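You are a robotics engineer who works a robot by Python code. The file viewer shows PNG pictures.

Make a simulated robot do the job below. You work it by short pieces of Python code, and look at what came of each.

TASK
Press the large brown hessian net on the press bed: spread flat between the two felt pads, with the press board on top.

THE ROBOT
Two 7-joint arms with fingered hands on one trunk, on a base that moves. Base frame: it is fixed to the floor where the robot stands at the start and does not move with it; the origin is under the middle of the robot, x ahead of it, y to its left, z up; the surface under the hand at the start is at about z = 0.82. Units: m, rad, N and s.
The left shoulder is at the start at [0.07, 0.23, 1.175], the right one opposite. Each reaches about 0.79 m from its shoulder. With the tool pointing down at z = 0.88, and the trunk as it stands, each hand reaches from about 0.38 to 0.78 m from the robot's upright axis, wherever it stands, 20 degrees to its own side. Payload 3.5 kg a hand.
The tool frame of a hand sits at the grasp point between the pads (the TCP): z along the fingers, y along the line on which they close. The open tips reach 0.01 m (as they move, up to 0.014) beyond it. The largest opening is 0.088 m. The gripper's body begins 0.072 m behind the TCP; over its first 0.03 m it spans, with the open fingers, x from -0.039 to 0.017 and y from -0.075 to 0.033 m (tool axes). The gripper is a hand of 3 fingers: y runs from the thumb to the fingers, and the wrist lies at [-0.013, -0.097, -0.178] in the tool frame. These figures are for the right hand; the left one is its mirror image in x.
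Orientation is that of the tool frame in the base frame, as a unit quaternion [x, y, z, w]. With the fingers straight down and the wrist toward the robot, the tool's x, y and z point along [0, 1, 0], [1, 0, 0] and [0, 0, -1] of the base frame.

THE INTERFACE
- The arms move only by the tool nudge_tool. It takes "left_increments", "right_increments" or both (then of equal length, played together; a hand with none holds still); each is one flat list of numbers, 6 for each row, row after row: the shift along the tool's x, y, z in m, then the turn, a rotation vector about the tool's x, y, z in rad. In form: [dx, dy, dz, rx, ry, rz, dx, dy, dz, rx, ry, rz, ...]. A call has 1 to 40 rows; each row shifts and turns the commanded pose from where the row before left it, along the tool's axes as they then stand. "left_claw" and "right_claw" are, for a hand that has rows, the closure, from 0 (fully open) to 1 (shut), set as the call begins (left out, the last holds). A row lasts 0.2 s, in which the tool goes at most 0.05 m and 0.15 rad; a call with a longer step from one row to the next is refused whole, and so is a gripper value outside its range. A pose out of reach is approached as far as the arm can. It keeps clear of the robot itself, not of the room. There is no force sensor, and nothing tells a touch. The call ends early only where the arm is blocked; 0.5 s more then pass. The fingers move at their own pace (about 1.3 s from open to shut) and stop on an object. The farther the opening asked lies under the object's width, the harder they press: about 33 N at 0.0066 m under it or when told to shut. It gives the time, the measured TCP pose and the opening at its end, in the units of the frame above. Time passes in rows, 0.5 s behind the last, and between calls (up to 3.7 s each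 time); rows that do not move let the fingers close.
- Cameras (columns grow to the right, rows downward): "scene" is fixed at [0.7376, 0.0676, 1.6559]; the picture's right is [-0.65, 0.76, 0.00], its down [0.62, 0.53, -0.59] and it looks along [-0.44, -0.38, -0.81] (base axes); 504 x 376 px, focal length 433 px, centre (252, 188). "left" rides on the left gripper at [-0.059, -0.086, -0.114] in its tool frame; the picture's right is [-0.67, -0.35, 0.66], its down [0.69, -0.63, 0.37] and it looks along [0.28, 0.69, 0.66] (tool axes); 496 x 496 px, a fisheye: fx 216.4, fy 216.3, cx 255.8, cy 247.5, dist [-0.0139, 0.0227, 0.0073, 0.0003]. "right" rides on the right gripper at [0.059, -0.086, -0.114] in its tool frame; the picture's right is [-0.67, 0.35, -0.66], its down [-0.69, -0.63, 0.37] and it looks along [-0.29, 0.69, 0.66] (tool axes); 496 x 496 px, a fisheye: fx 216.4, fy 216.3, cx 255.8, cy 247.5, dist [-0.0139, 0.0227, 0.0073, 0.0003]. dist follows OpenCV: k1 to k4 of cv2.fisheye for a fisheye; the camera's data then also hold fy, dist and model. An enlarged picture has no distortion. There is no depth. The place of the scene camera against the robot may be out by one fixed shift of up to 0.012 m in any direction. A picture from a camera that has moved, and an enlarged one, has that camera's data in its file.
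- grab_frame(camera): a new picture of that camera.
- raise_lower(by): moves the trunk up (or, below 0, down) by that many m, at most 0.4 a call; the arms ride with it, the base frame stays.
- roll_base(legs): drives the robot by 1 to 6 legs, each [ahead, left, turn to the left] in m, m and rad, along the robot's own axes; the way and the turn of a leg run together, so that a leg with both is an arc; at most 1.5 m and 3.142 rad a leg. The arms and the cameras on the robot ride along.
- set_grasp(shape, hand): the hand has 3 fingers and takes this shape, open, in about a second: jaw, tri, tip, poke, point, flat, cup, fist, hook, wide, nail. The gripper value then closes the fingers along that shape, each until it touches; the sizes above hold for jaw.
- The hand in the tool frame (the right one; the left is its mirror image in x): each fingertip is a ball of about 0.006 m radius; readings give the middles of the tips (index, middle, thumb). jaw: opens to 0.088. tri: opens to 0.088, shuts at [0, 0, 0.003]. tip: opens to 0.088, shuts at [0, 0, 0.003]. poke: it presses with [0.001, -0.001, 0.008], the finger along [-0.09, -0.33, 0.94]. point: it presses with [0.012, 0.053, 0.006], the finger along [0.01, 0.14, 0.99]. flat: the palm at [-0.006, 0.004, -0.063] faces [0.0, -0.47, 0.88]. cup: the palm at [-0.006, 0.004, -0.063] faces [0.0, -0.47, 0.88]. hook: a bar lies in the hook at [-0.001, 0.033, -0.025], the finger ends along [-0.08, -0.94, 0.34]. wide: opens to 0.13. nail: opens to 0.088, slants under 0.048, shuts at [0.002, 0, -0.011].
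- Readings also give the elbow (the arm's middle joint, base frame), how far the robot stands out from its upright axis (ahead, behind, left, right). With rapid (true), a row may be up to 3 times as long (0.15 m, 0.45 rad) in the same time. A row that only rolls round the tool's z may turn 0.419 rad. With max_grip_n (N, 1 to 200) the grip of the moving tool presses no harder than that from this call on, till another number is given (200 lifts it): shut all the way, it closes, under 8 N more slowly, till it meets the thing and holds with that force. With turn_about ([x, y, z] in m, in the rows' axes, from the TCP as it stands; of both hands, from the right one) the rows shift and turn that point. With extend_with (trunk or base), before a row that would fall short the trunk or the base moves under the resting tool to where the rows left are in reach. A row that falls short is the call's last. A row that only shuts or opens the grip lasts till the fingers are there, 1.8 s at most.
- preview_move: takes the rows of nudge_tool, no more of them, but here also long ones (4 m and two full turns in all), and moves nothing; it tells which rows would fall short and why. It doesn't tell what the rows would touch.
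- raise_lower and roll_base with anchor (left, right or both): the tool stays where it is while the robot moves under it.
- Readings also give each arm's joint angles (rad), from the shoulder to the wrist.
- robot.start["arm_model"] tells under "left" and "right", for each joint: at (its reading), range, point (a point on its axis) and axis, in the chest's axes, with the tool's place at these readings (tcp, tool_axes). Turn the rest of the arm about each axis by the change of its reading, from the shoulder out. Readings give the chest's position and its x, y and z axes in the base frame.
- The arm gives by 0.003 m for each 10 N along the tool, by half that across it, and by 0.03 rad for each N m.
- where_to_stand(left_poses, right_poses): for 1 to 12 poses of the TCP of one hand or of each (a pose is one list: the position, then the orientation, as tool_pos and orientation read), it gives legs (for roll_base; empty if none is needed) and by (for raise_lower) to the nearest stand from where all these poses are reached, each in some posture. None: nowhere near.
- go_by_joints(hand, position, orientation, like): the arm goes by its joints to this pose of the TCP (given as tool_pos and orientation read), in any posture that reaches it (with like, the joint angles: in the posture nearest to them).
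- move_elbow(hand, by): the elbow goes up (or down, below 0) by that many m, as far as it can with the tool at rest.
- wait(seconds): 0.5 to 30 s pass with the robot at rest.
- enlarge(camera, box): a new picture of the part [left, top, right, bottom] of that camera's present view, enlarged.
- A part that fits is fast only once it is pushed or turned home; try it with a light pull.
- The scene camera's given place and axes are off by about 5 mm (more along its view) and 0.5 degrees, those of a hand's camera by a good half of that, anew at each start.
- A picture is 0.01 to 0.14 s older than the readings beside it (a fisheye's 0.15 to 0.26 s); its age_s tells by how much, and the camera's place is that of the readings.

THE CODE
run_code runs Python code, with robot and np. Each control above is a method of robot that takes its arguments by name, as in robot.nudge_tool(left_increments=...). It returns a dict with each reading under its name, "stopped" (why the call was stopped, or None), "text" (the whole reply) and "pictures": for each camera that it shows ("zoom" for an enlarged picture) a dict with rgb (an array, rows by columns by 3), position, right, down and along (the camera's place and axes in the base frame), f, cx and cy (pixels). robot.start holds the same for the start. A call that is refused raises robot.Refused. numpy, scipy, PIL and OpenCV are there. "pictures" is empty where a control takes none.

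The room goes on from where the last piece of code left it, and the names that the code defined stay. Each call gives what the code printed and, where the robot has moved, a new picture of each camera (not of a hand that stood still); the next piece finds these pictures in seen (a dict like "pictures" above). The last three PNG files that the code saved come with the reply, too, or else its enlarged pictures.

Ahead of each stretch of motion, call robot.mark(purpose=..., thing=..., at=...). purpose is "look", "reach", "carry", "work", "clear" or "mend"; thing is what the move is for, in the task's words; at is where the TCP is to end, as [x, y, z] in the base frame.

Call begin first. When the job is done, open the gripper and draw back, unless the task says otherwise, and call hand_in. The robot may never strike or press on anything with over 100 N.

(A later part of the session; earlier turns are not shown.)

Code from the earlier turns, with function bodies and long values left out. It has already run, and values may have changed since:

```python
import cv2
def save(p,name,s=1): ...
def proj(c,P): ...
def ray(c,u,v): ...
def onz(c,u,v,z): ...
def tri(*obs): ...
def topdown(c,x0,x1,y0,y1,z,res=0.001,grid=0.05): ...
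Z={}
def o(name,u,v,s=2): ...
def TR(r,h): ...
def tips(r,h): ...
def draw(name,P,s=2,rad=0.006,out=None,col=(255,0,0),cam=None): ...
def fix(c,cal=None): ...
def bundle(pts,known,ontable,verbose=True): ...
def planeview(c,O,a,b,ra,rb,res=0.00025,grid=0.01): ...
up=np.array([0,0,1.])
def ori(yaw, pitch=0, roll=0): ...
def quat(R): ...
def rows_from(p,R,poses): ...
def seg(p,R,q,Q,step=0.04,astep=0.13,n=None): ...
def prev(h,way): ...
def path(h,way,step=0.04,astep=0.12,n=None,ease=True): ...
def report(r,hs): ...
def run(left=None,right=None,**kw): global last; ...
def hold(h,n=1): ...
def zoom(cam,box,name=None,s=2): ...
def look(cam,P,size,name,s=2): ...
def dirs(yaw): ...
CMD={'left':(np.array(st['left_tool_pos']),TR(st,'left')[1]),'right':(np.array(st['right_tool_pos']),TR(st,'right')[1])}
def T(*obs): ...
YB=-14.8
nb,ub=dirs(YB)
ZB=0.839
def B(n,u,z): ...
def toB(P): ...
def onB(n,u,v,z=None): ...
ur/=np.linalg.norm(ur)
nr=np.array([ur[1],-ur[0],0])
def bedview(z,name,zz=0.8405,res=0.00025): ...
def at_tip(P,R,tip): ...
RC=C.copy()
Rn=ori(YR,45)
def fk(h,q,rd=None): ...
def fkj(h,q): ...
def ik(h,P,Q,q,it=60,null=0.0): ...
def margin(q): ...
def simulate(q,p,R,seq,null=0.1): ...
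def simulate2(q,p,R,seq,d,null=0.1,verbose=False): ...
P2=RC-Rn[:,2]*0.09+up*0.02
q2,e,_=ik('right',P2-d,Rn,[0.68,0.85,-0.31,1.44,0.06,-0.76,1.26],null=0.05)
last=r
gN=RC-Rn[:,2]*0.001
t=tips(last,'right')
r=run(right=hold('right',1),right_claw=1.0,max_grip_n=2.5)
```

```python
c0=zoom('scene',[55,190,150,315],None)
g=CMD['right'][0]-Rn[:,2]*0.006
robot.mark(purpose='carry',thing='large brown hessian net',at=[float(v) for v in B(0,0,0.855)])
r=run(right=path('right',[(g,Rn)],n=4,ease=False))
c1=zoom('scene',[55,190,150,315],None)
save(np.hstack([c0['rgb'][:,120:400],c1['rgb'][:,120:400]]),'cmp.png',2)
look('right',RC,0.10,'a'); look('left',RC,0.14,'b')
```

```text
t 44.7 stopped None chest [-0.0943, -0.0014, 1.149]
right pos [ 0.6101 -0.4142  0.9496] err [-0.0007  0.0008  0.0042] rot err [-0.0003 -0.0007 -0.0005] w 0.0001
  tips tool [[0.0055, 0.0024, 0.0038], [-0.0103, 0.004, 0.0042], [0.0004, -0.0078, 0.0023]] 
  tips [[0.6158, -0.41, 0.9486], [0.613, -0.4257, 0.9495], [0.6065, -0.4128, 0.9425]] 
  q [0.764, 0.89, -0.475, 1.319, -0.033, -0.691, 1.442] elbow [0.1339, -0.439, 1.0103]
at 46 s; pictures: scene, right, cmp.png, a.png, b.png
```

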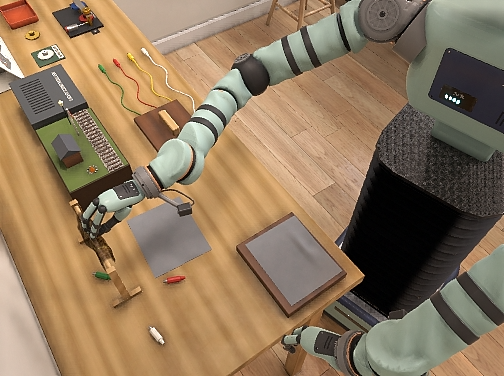

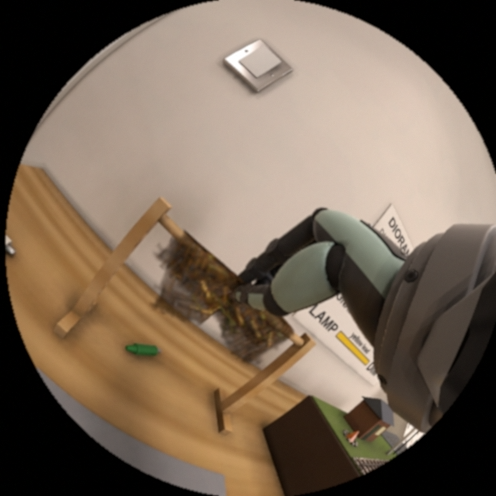

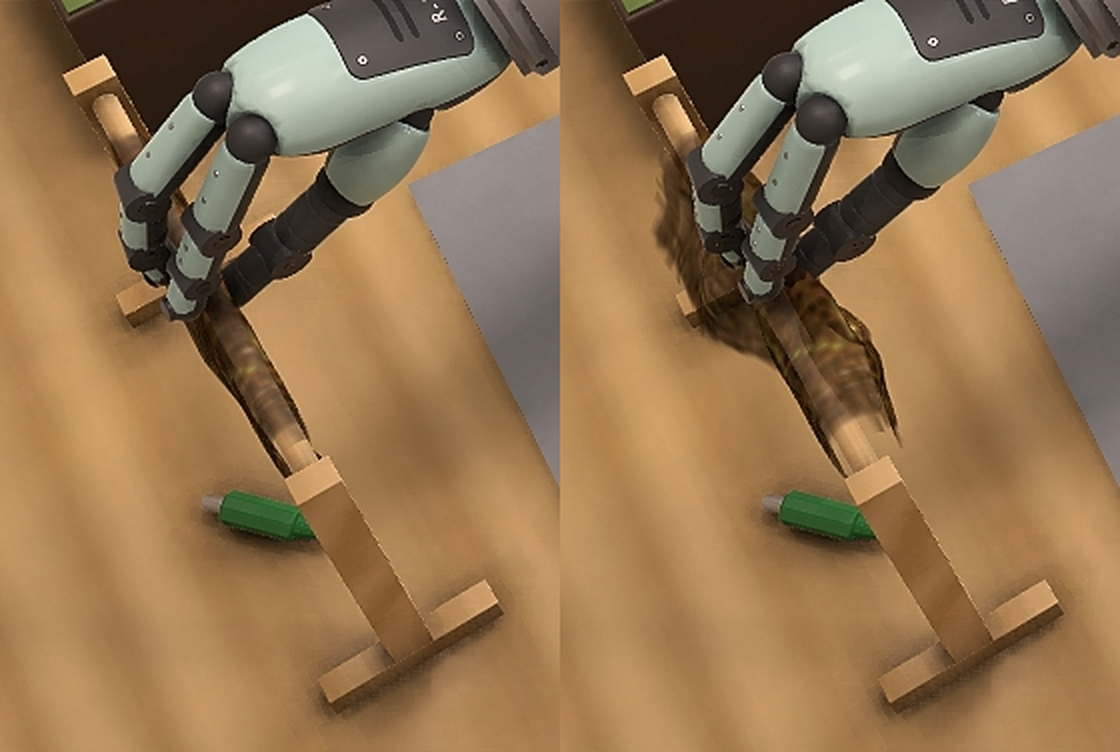

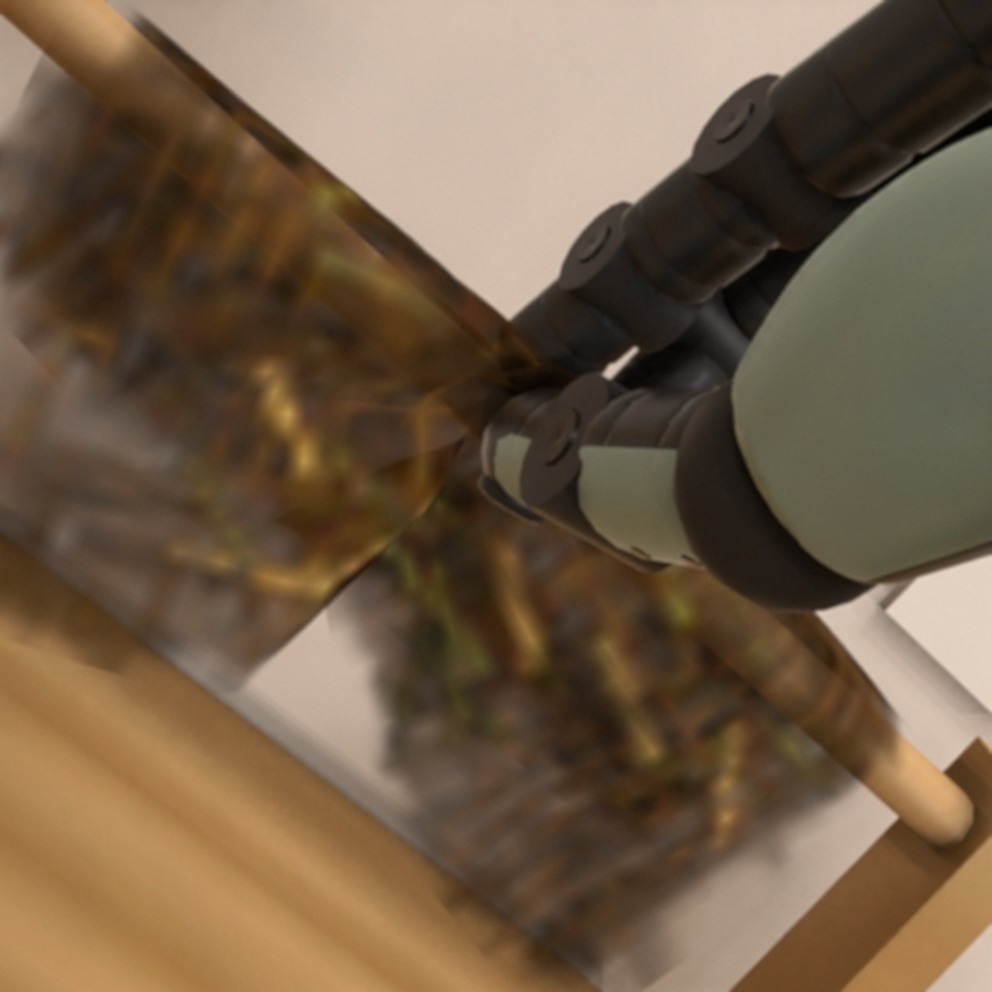

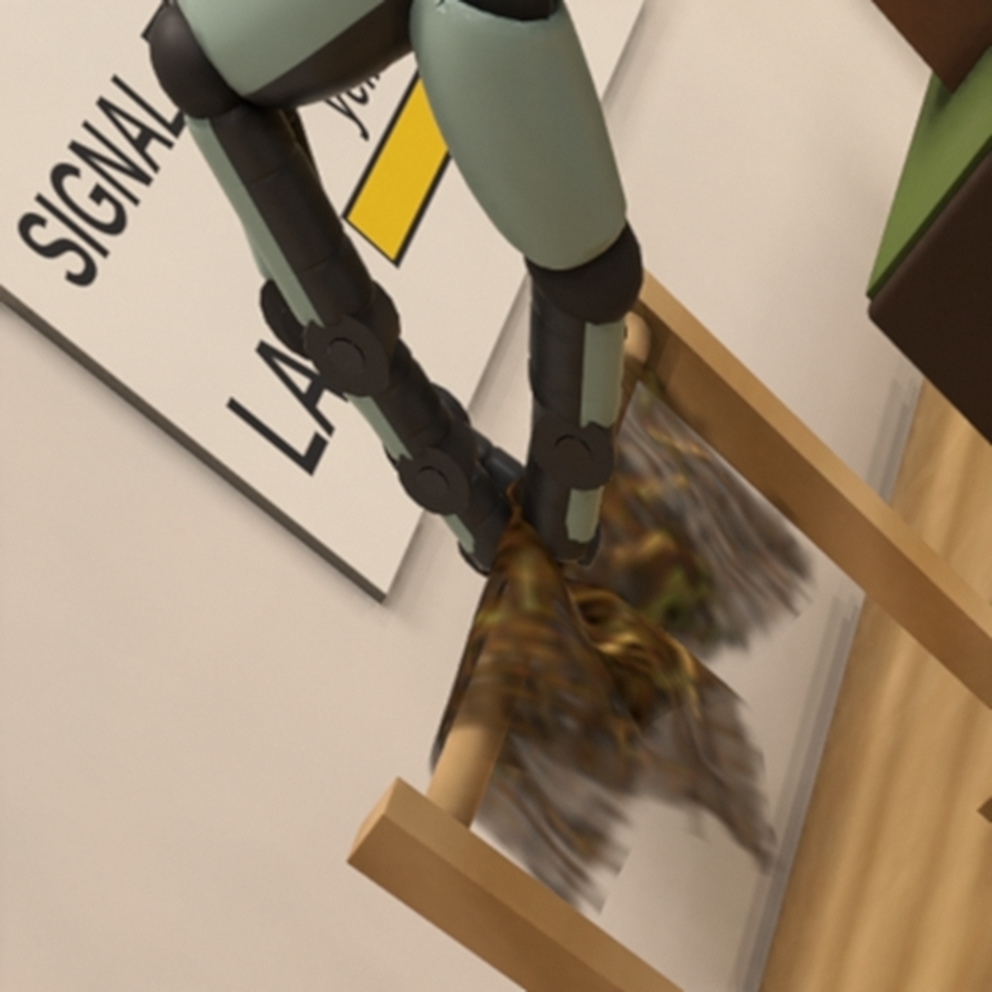

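```python
g0=CMD['right'][0]
way=[(g0-Rn[:,2]*0.012,Rn),(g0-nr*0.018+up*0.035,Rn),(g0-nr*0.035+up*0.065,Rn)]
r=run(right=path('right',way,step=0.01),max_grip_n=6)
g=CMD['right'][0]
look('right',g-up*0.015,0.13,'a'); look('left',g-up*0.02,0.15,'b'); look('scene',g-up*0.02,0.15,'c')
```

```text
t 47.9 stopped None chest [-0.0922, -0.0016, 1.1469]
right pos [ 0.5762 -0.4064  1.0093] err [-0.0008 -0.0004 -0.0011] rot err [0.0007 0.001  0.0015] w 0.0001
  tips tool [[0.0049, 0.0016, 0.0043], [-0.0089, 0.0006, 0.0026], [-0.0001, -0.0092, 0.0017]] 
  tips [[0.5815, -0.4027, 1.0074], [0.5761, -0.4156, 1.0079], [0.571, -0.4051, 1.0016]] 
  q [0.728, 1.037, -0.433, 1.597, 0.215, -0.911, 1.415] elbow [0.115, -0.4709, 1.0321]
at 49 s; pictures: scene, right, a.png, b.png, c.png
```

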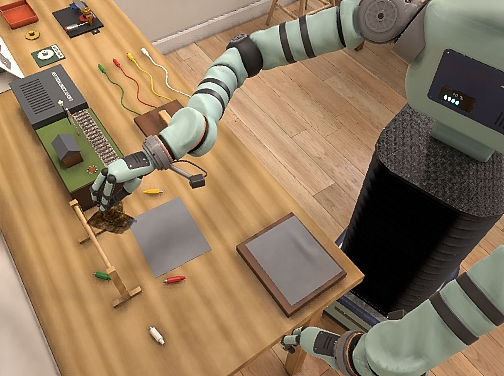

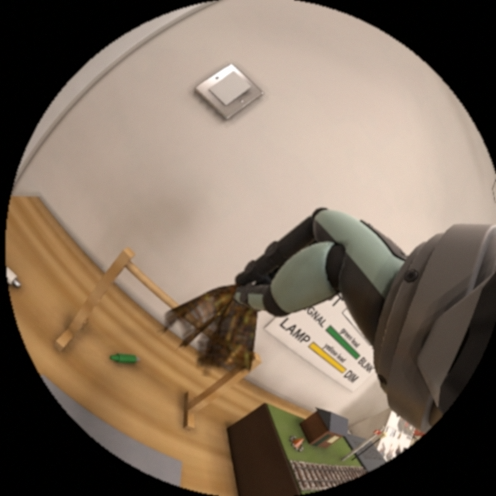

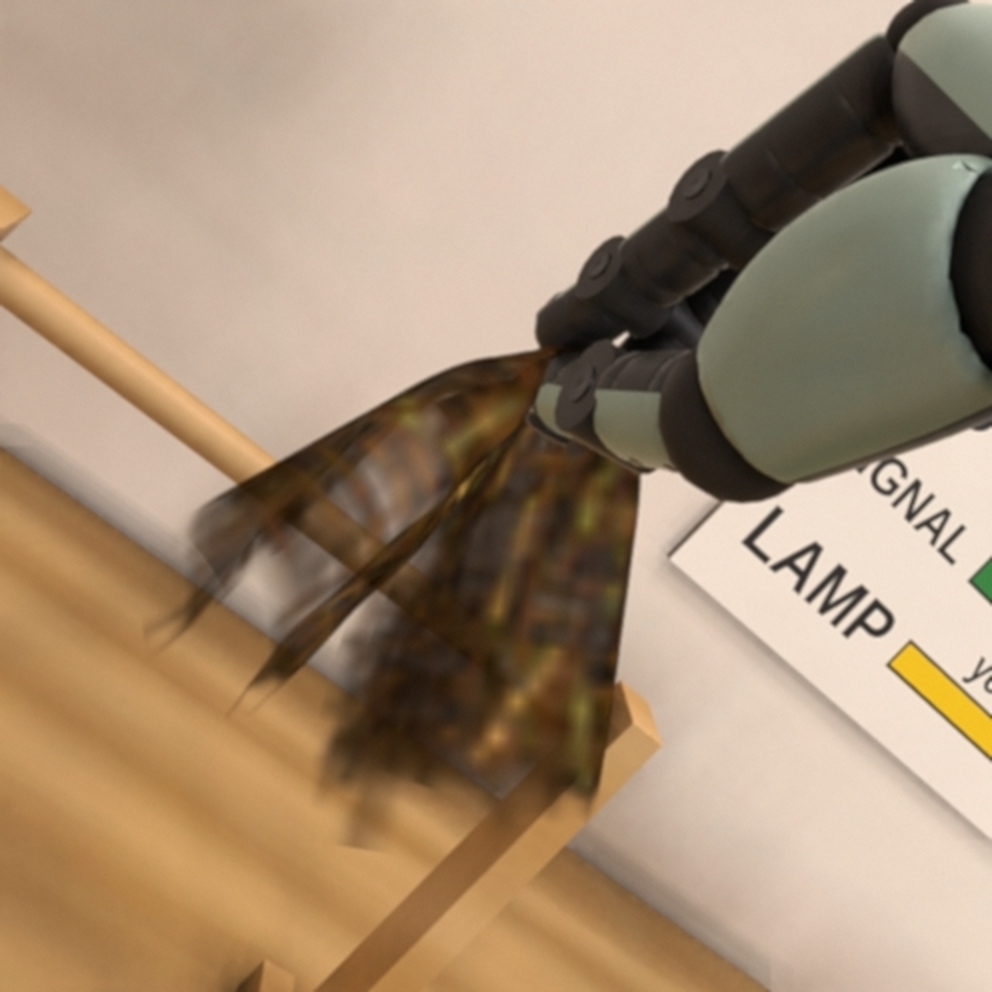

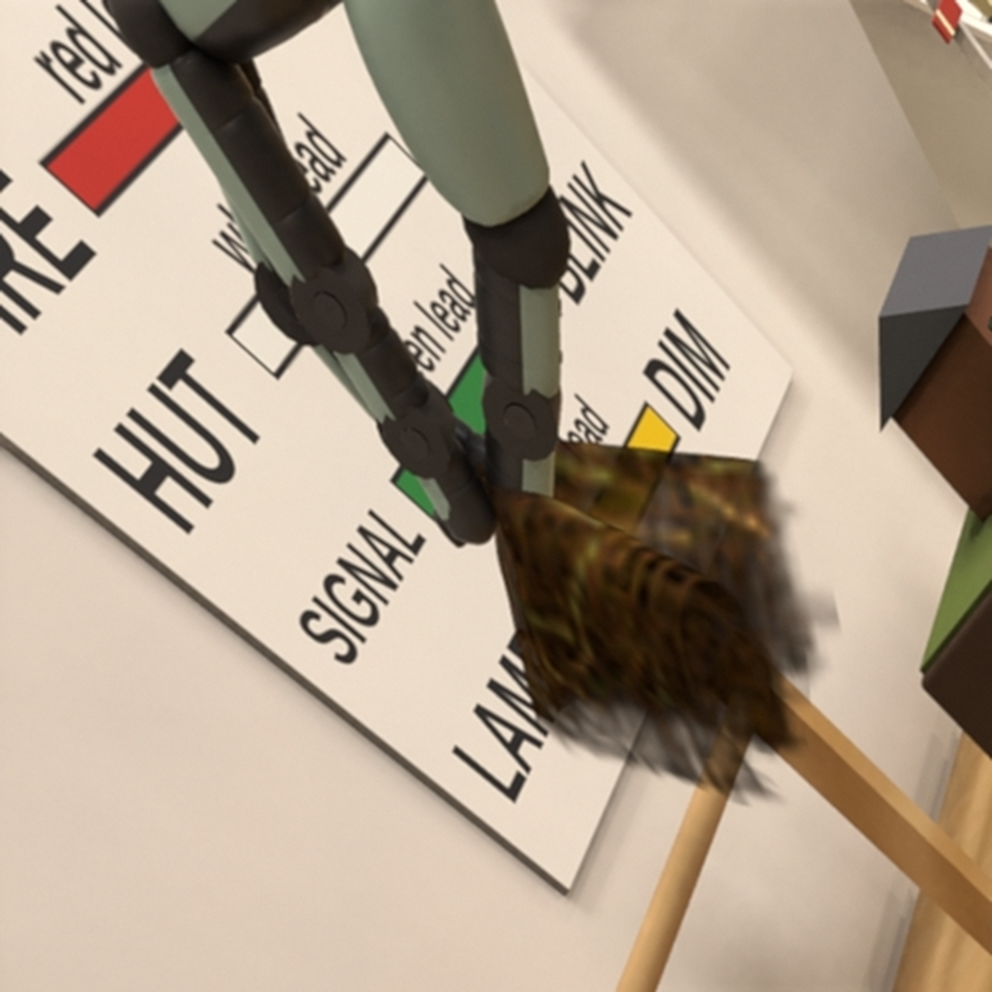

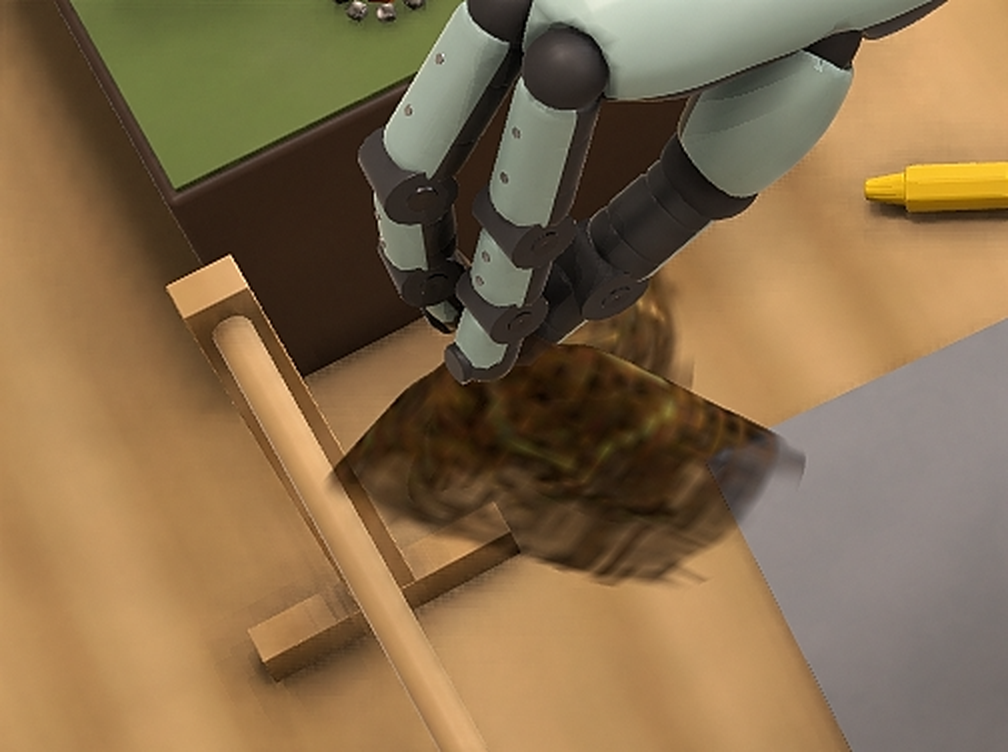

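```python
g0=CMD['right'][0]
way=[(g0-nr*0.05+ur*0.04+up*0.0,ori(YB,36)),(B(0.03,-0.05,0.965),ori(YB,8)),(B(0,0,0.945),ori(YB,0))]
r=run(right=path('right',way,step=0.025,astep=0.08))
g=CMD['right'][0]
def upright(cam,P,half,name,res=0.0002,grid=0.01):
    """view of the plane through P facing the camera, z up"""
    z=look(cam,P,half*2.6,None); c=fix(z); d=P-c['position']; d/=np.linalg.norm(d); a=np.cross(d,up); a/=np.linalg.norm(a); b=np.cross(d,a)
    n=int(2*half/res); A,Bb=np.meshgrid((np.arange(n)+0.5)*res-half,(np.arange(n)+0.5)*res-half)
    uv=(proj(c,P+A[...,None]*a+Bb[...,None]*b)-0.5).astype(np.float32)
    im=cv2.remap(np.ascontiguousarray(c['rgb']),uv[...,0],uv[...,1],cv2.INTER_CUBIC)
    im=(255*(im/255.)**0.7).astype(np.uint8)
    dist=np.linalg.norm(P-c['position'])
    V[name]=dict(position=c['position'],right=a,down=b,along=d,f=dist/res,cx=n/2,cy=n/2,rgb=im)
    save(im,name+'.png'); return im
V={}
def TV(*obs):
    P,r=tri(*[(V[n],u,v) for n,u,v in obs]); return toB(P),r
def three(P,half=0.08):
    for cam,n in (('right','a'),('left','b'),('scene','c')): upright(cam,np.array(P),half,n,res=half/450)
three(g-up*0.04)
```

```text
t 53.4 stopped None chest [-0.0926, -0.0005, 1.148]
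right pos [ 0.3701 -0.1363  0.9449] err [-0.0016 -0.0007 -0.0001] rot err [0.0004 0.0028 0.0001] w 0.0001
  tips tool [[0.0049, 0.0016, 0.0043], [-0.0089, 0.0006, 0.0026], [-0.0001, -0.0092, 0.0017]] 
  tips [[0.3729, -0.132, 0.9406], [0.3684, -0.1451, 0.9423], [0.3612, -0.134, 0.9432]] 
  q [1.0, 0.728, -0.735, 2.149, 1.562, -2.519, 2.367] elbow [0.1953, -0.3778, 1.0193]
at 54 s; pictures: scene, right, a.png, b.png, c.png
```

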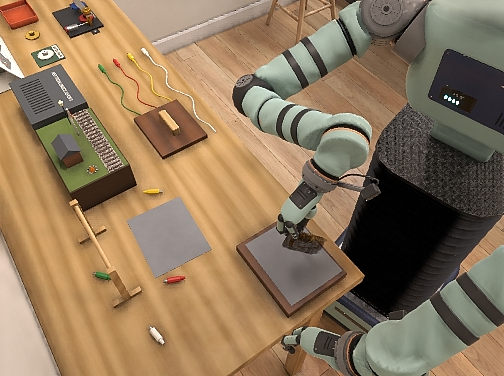

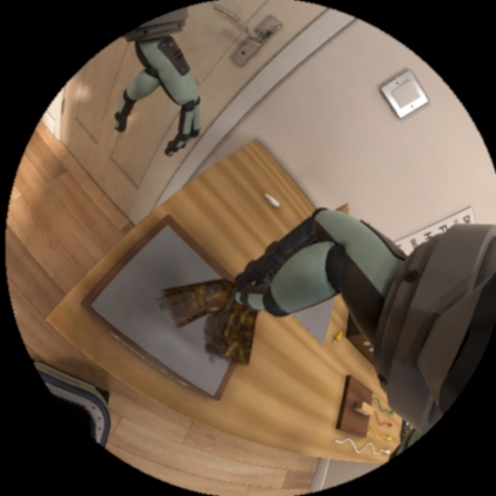

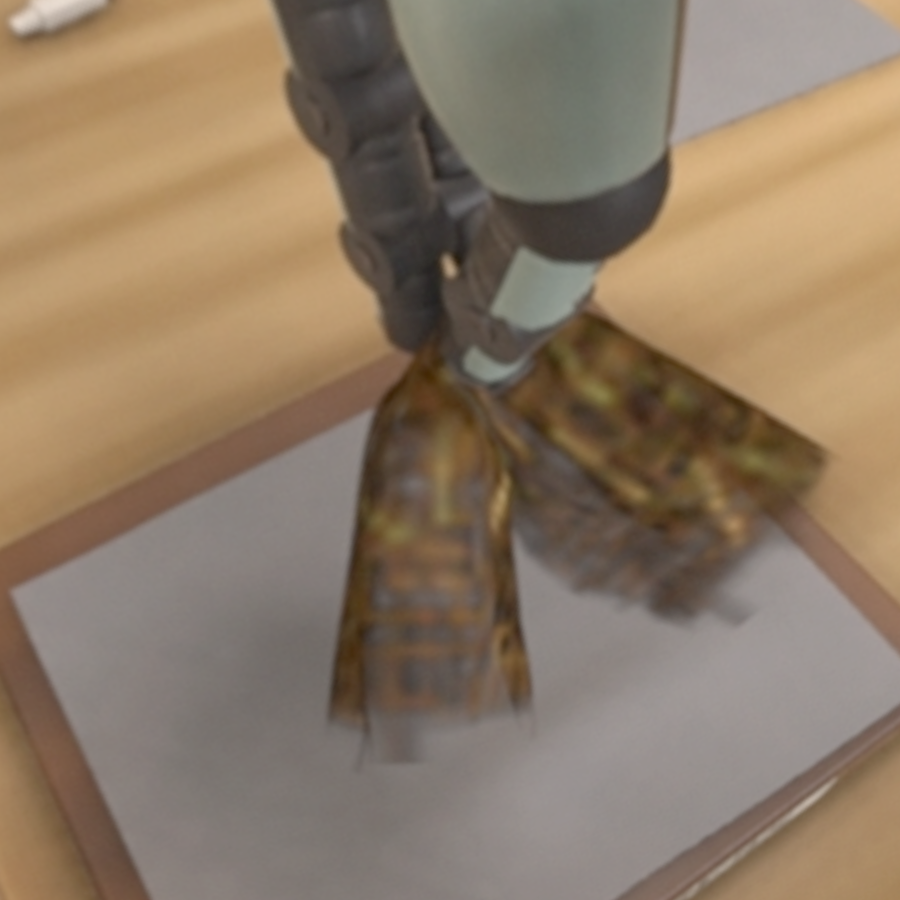

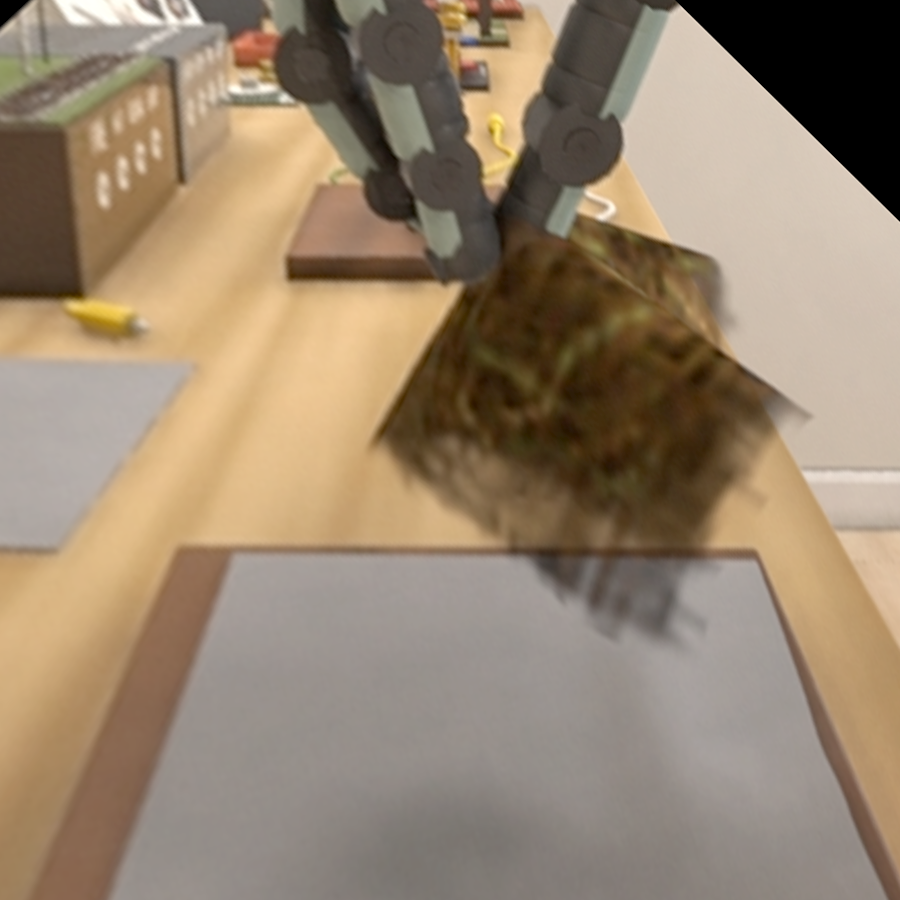

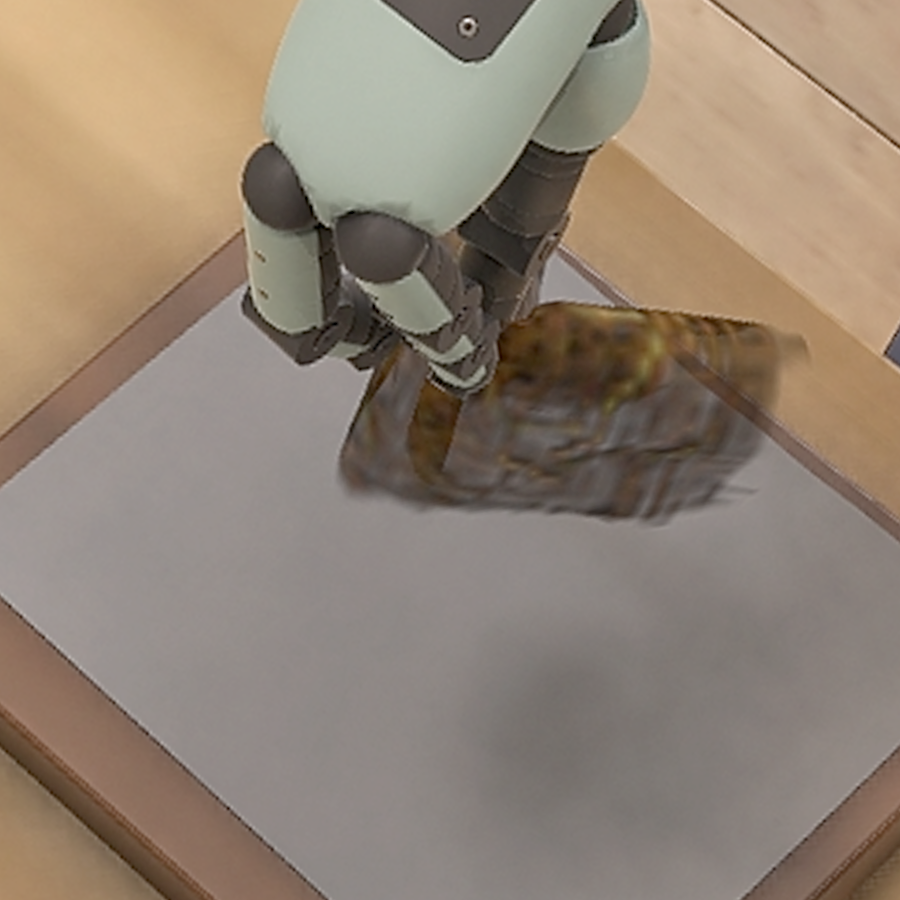

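```python
print('tips',[toB(t) for t in tips(last,'right')])
print('L crest end',TV(('b',810,417),('c',808,345)),TV(('a',400,762),('b',800,412),('c',800,345)))
print('far-left corner',TV(('b',665,648),('c',655,522),('a',360,770)))
print('far mid',TV(('b',372,445),('c',345,490)))
print('near-left',TV(('b',765,502),('a',535,735)),TV(('b',705,628),('a',535,735)),TV(('b',765,502),('c',757,491)),TV(('b',705,628),('c',757,491)))
print('R crest',TV(('a',828,455),('b',722,262)))
print('R corner',TV(('a',748,620),('b',735,328)),TV(('a',748,620),('b',765,502)))
bedview(look('scene',B(0,0,ZB),0.24,None),'p1'); bedview(look('right',B(0,0,ZB),0.26,None),'p2')
```

```text
tips [array([0.0002, 0.0038, 0.9406]), array([-0.0008, -0.01  ,  0.9423]), array([-0.0106, -0.0012,  0.9432])]
L crest end (array([-0.0516,  0.0383,  0.9259]), [0.0011, 0.0011]) (array([-0.0496,  0.0393,  0.9275]), [0.0012, 0.0012, 0.0017])
far-left corner (array([-0.0306,  0.034 ,  0.8825]), [0.0046, 0.0085, 0.0067])
far mid (array([ 0.0158, -0.0098,  0.9011]), [0.0015, 0.0015])
near-left (array([-0.0512,  0.0184,  0.904 ]), [0.0011, 0.0011]) (array([-0.0443,  0.011 ,  0.876 ]), [0.0013, 0.0013]) (array([-0.0373,  0.0469,  0.9136]), [0.0084, 0.0084]) (array([-0.0386,  0.0404,  0.8918]), [0.0009, 0.0009])
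R crest (array([-0.0498, -0.0335,  0.9321]), [0.0029, 0.0029])
R corner (array([-0.0548, -0.0143,  0.9218]), [0.0032, 0.0032]) (array([-0.0566, -0.0265,  0.8869]), [0.0074, 0.0074])
at 54 s; pictures: p1.png, p2.png
```

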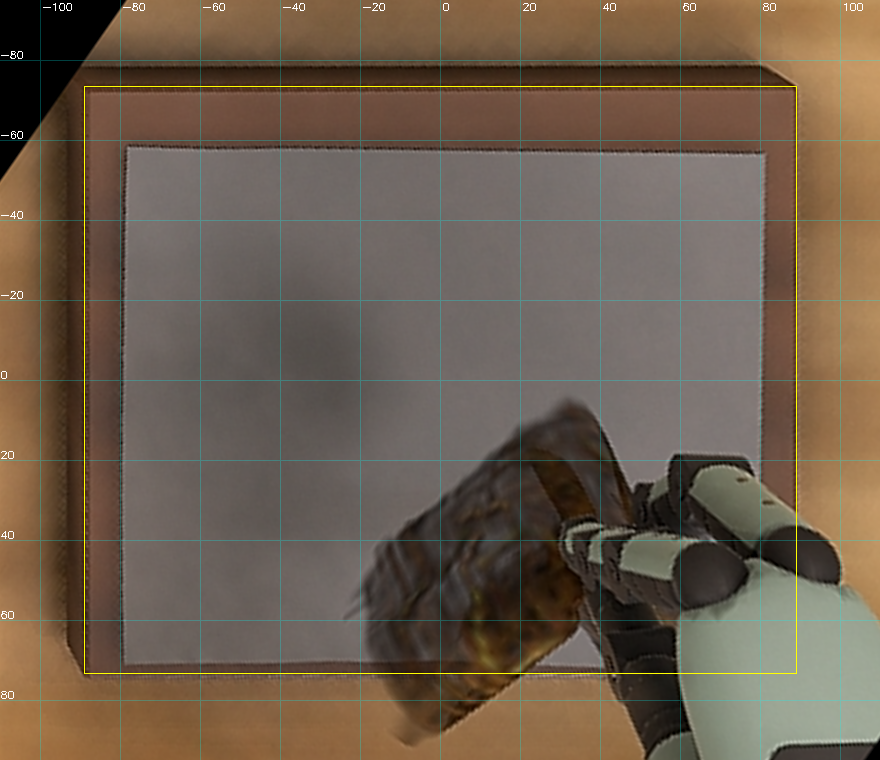

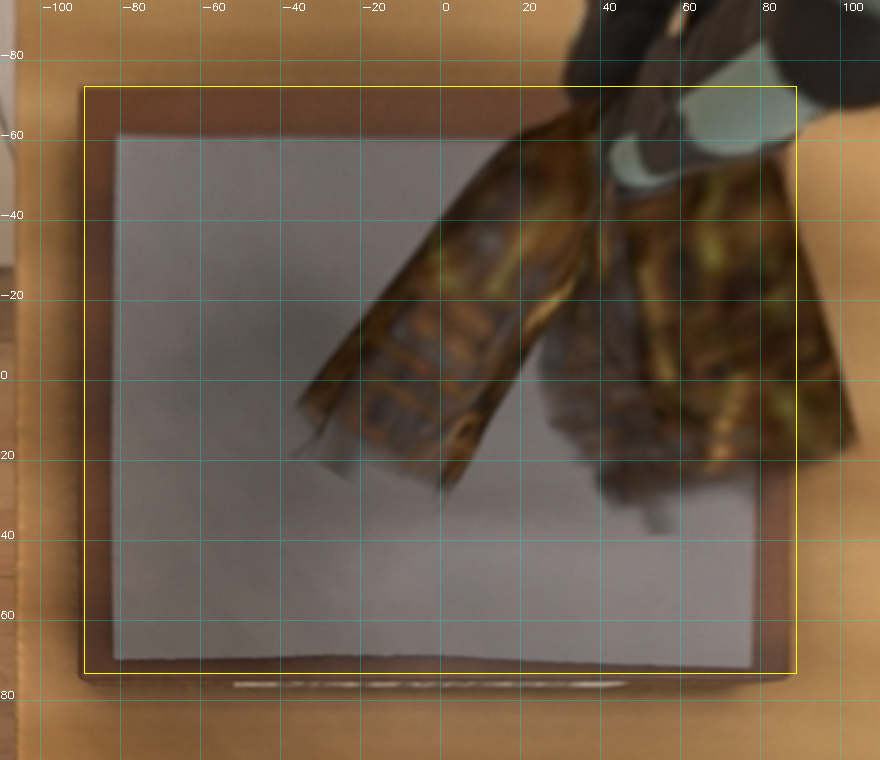

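```python
way=[(B(0.05,0,0.91),ori(YB,-35))]
print(prev('right',way+[(B(-0.01,0,0.855),ori(YB,-20))]).split('\n')[0])
r=run(right=path('right',way,step=0.015,astep=0.1))
g=CMD['right'][0]
three(g-up*0.03-nb*0.02)
```

```text
every row is in reach
t 55.8 stopped None chest [-0.092, -0.0014, 1.1484]
right pos [ 0.4198 -0.1484  0.9096] err [-0.0003 -0.     -0.0004] rot err [-0.0003  0.0002  0.0027] w 0.0001
  tips tool [[0.0049, 0.0016, 0.0043], [-0.0089, 0.0006, 0.0026], [-0.0001, -0.0092, 0.0017]] 
  tips [[0.4199, -0.1434, 0.9052], [0.4166, -0.1568, 0.9071], [0.4115, -0.1463, 0.9135]] 
  q [1.126, 0.621, -0.637, 1.447, 1.936, -2.395, 1.941] elbow [0.2221, -0.3412, 1.04]
at 57 s; pictures: scene, right, a.png, b.png, c.png
```

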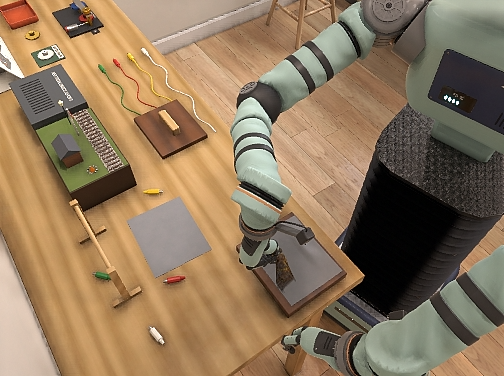

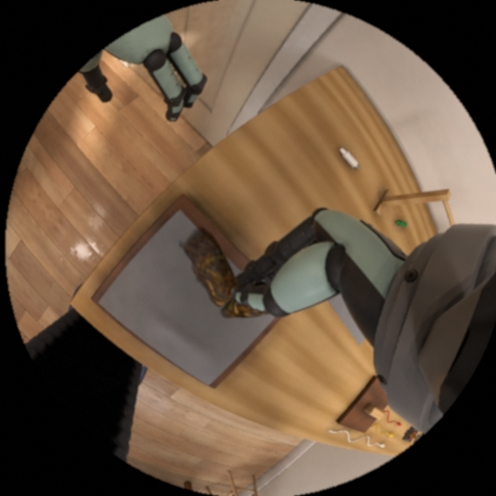

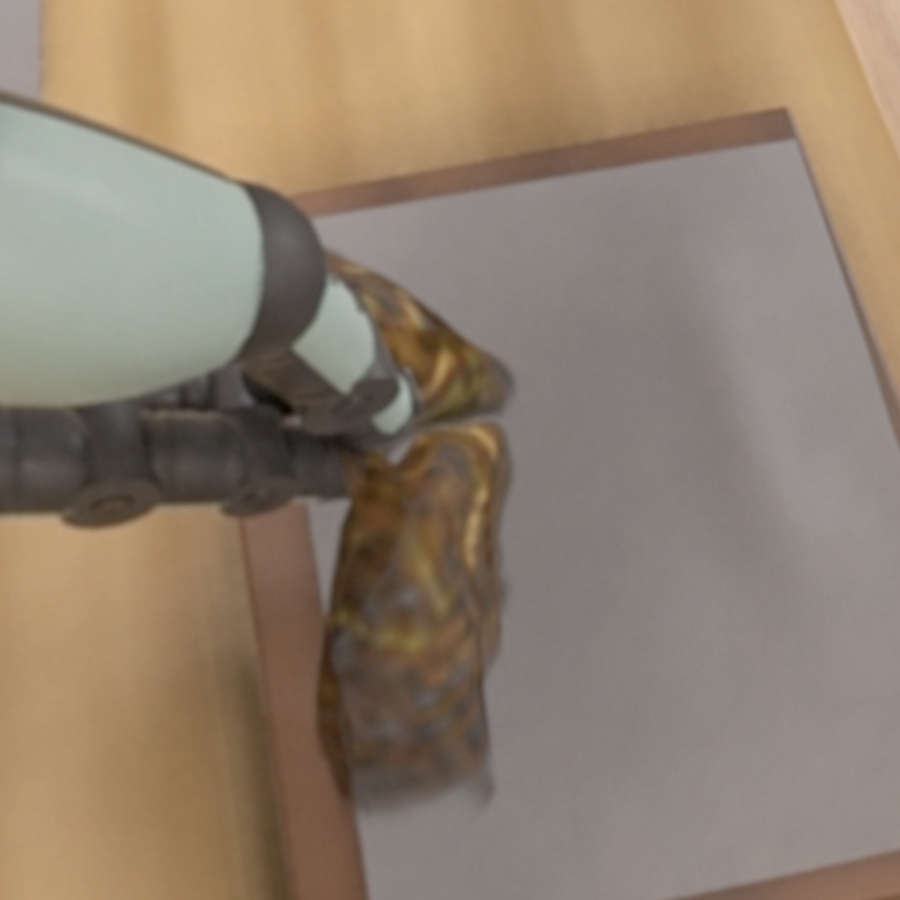

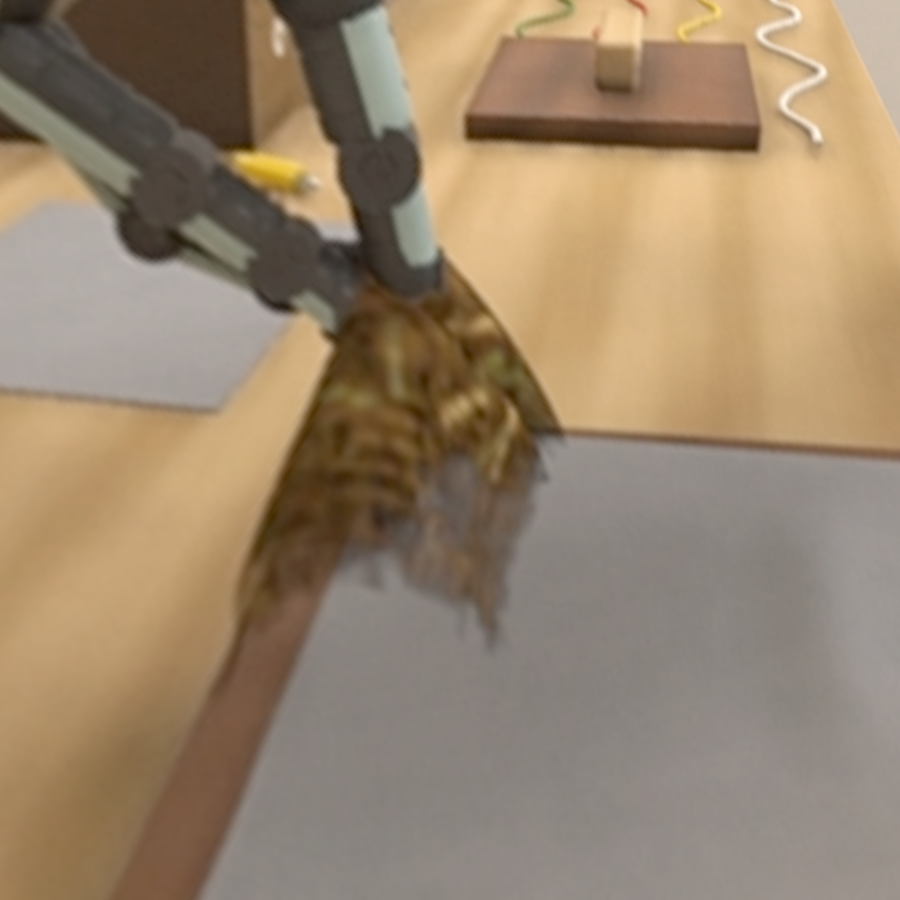

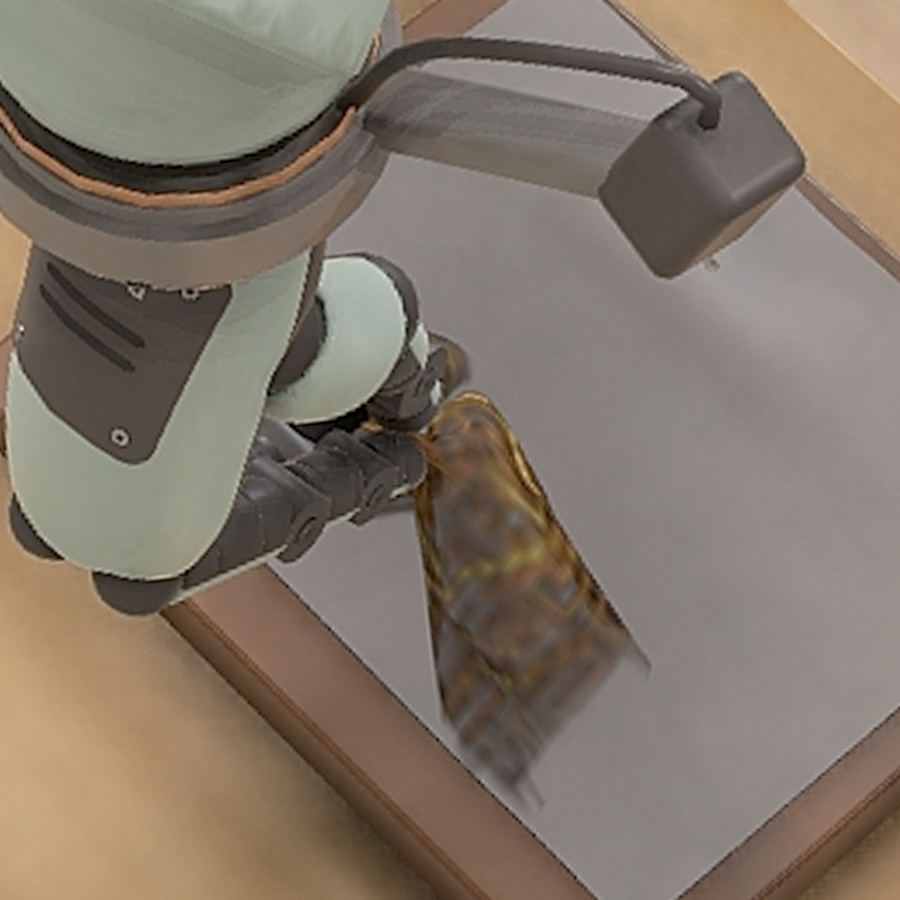

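```python
print('tips',[toB(t) for t in tips(last,'right')])
print('far-left',TV(('b',215,692),('c',540,810)),TV(('b',215,692),('c',540,810),('a',345,800)))
print('near-left',TV(('b',492,645),('c',650,675)),TV(('b',492,645),('c',650,675),('a',492,805)))
print('near mid',TV(('a',513,385),('b',565,437)),TV(('a',513,385),('b',565,437),('c',468,365)))
print('L crest',TV(('a',420,800),('c',580,715)))
upright('left',B(0.04,0,0.88),0.05,'b2',res=0.0001)
upright('right',B(0.04,-0.03,0.885),0.05,'a2',res=0.0001)
upright('scene',B(0.04,-0.02,0.885),0.06,'c2',res=0.00012)
```

```text
tips [array([0.0486, 0.0048, 0.9052]), array([ 0.0488, -0.009 ,  0.9071]), array([ 0.0412, -0.0002,  0.9135])]
far-left (array([0.0596, 0.0556, 0.8643]), [0.0016, 0.0016]) (array([0.0597, 0.0545, 0.8635]), [0.0014, 0.002, 0.0008])
near-left (array([0.0233, 0.0489, 0.8688]), [0.0073, 0.0073]) (array([0.0281, 0.056 , 0.8758]), [0.0119, 0.0048, 0.0083])
near mid (array([ 0.013 , -0.0119,  0.8771]), [0.0028, 0.0028]) (array([ 0.0135, -0.0121,  0.8765]), [0.0022, 0.0034, 0.0012])
L crest (array([0.0479, 0.0554, 0.8825]), [0.0021, 0.0021])
at 57 s; pictures: b2.png, a2.png, c2.png
```

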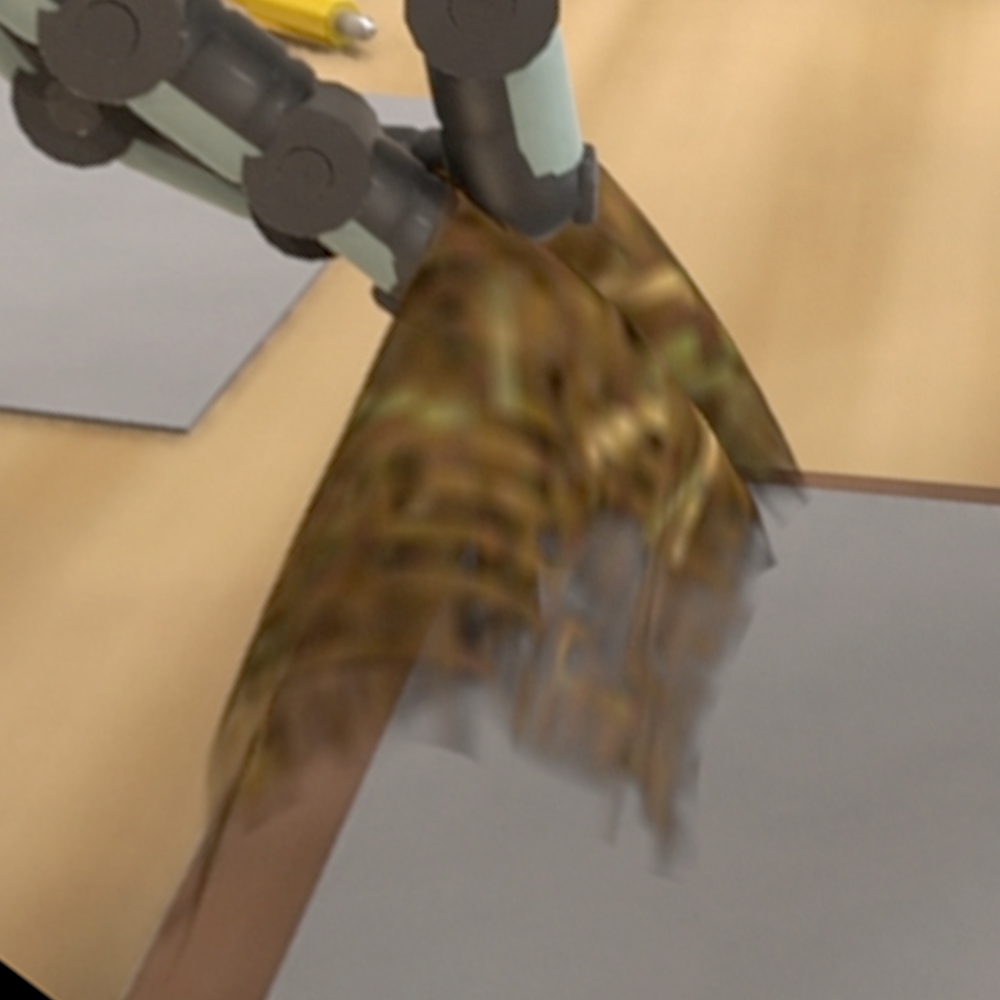

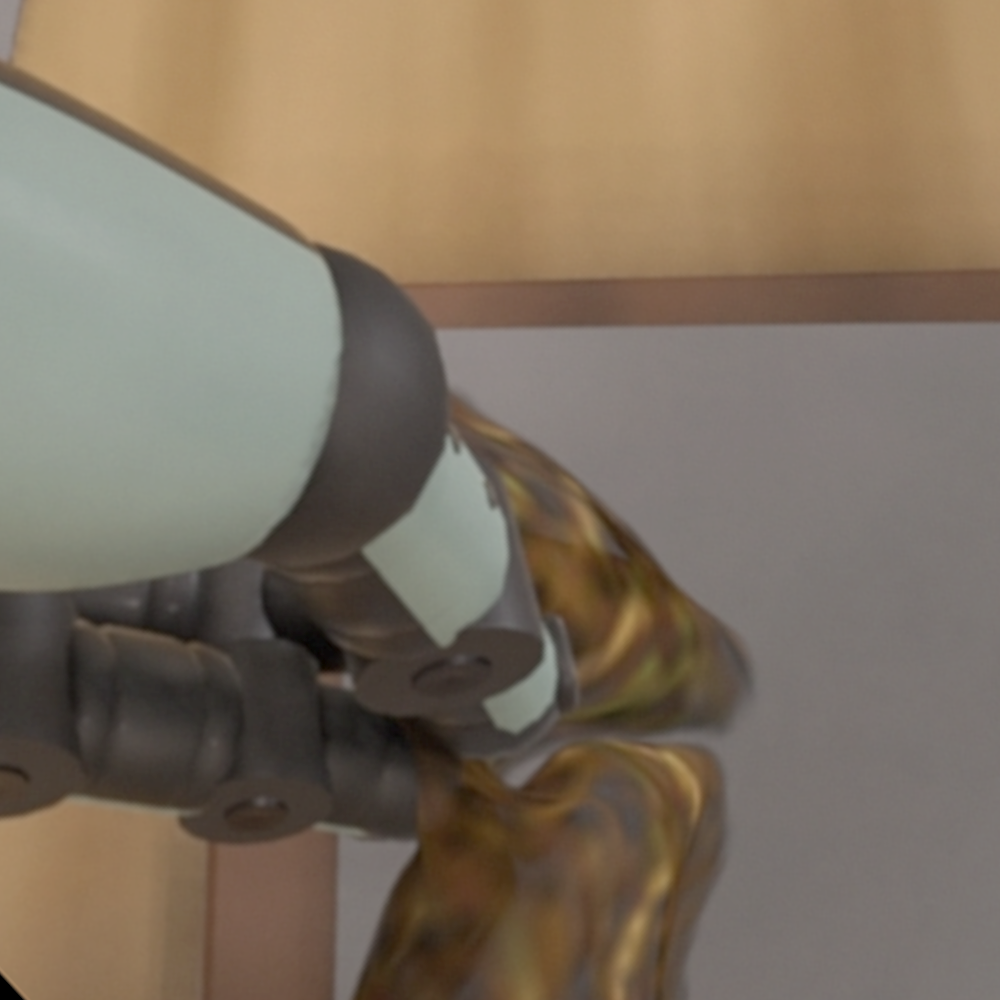

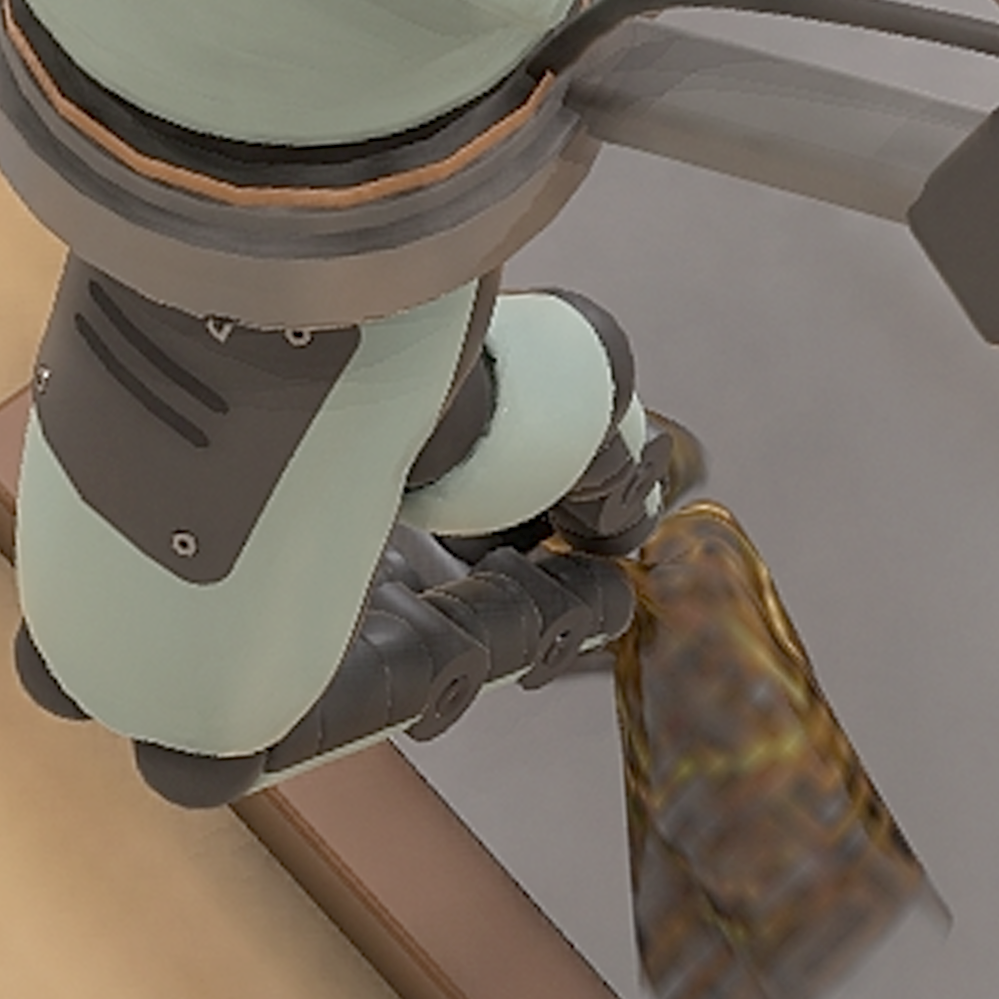

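```python
Rm=ori(YB,-40)
way=[(B(0.036,0,0.893),Rm),(B(0.018,0,0.884),Rm)]
r=run(right=path('right',way,step=0.007,astep=0.1))
g=CMD['right'][0]
three(g-up*0.025,0.09)
```

```text
t 58.6 stopped None chest [-0.0921, -0.0014, 1.1483]
right pos [ 0.3892 -0.1396  0.885 ] err [0.0001 0.0006 0.001 ] rot err [ 0.0025 -0.0026  0.0006] w 0.0001
  tips tool [[0.0049, 0.0016, 0.0043], [-0.0089, 0.0006, 0.0026], [-0.0001, -0.0092, 0.0017]] 
  tips [[0.389, -0.1345, 0.8807], [0.3858, -0.1479, 0.8826], [0.3813, -0.1376, 0.8896]] 
  q [1.058, 0.621, -0.661, 1.503, 1.991, -2.391, 1.993] elbow [0.2113, -0.3493, 1.0187]
at 59 s; pictures: scene, right, a.png, b.png, c.png
```

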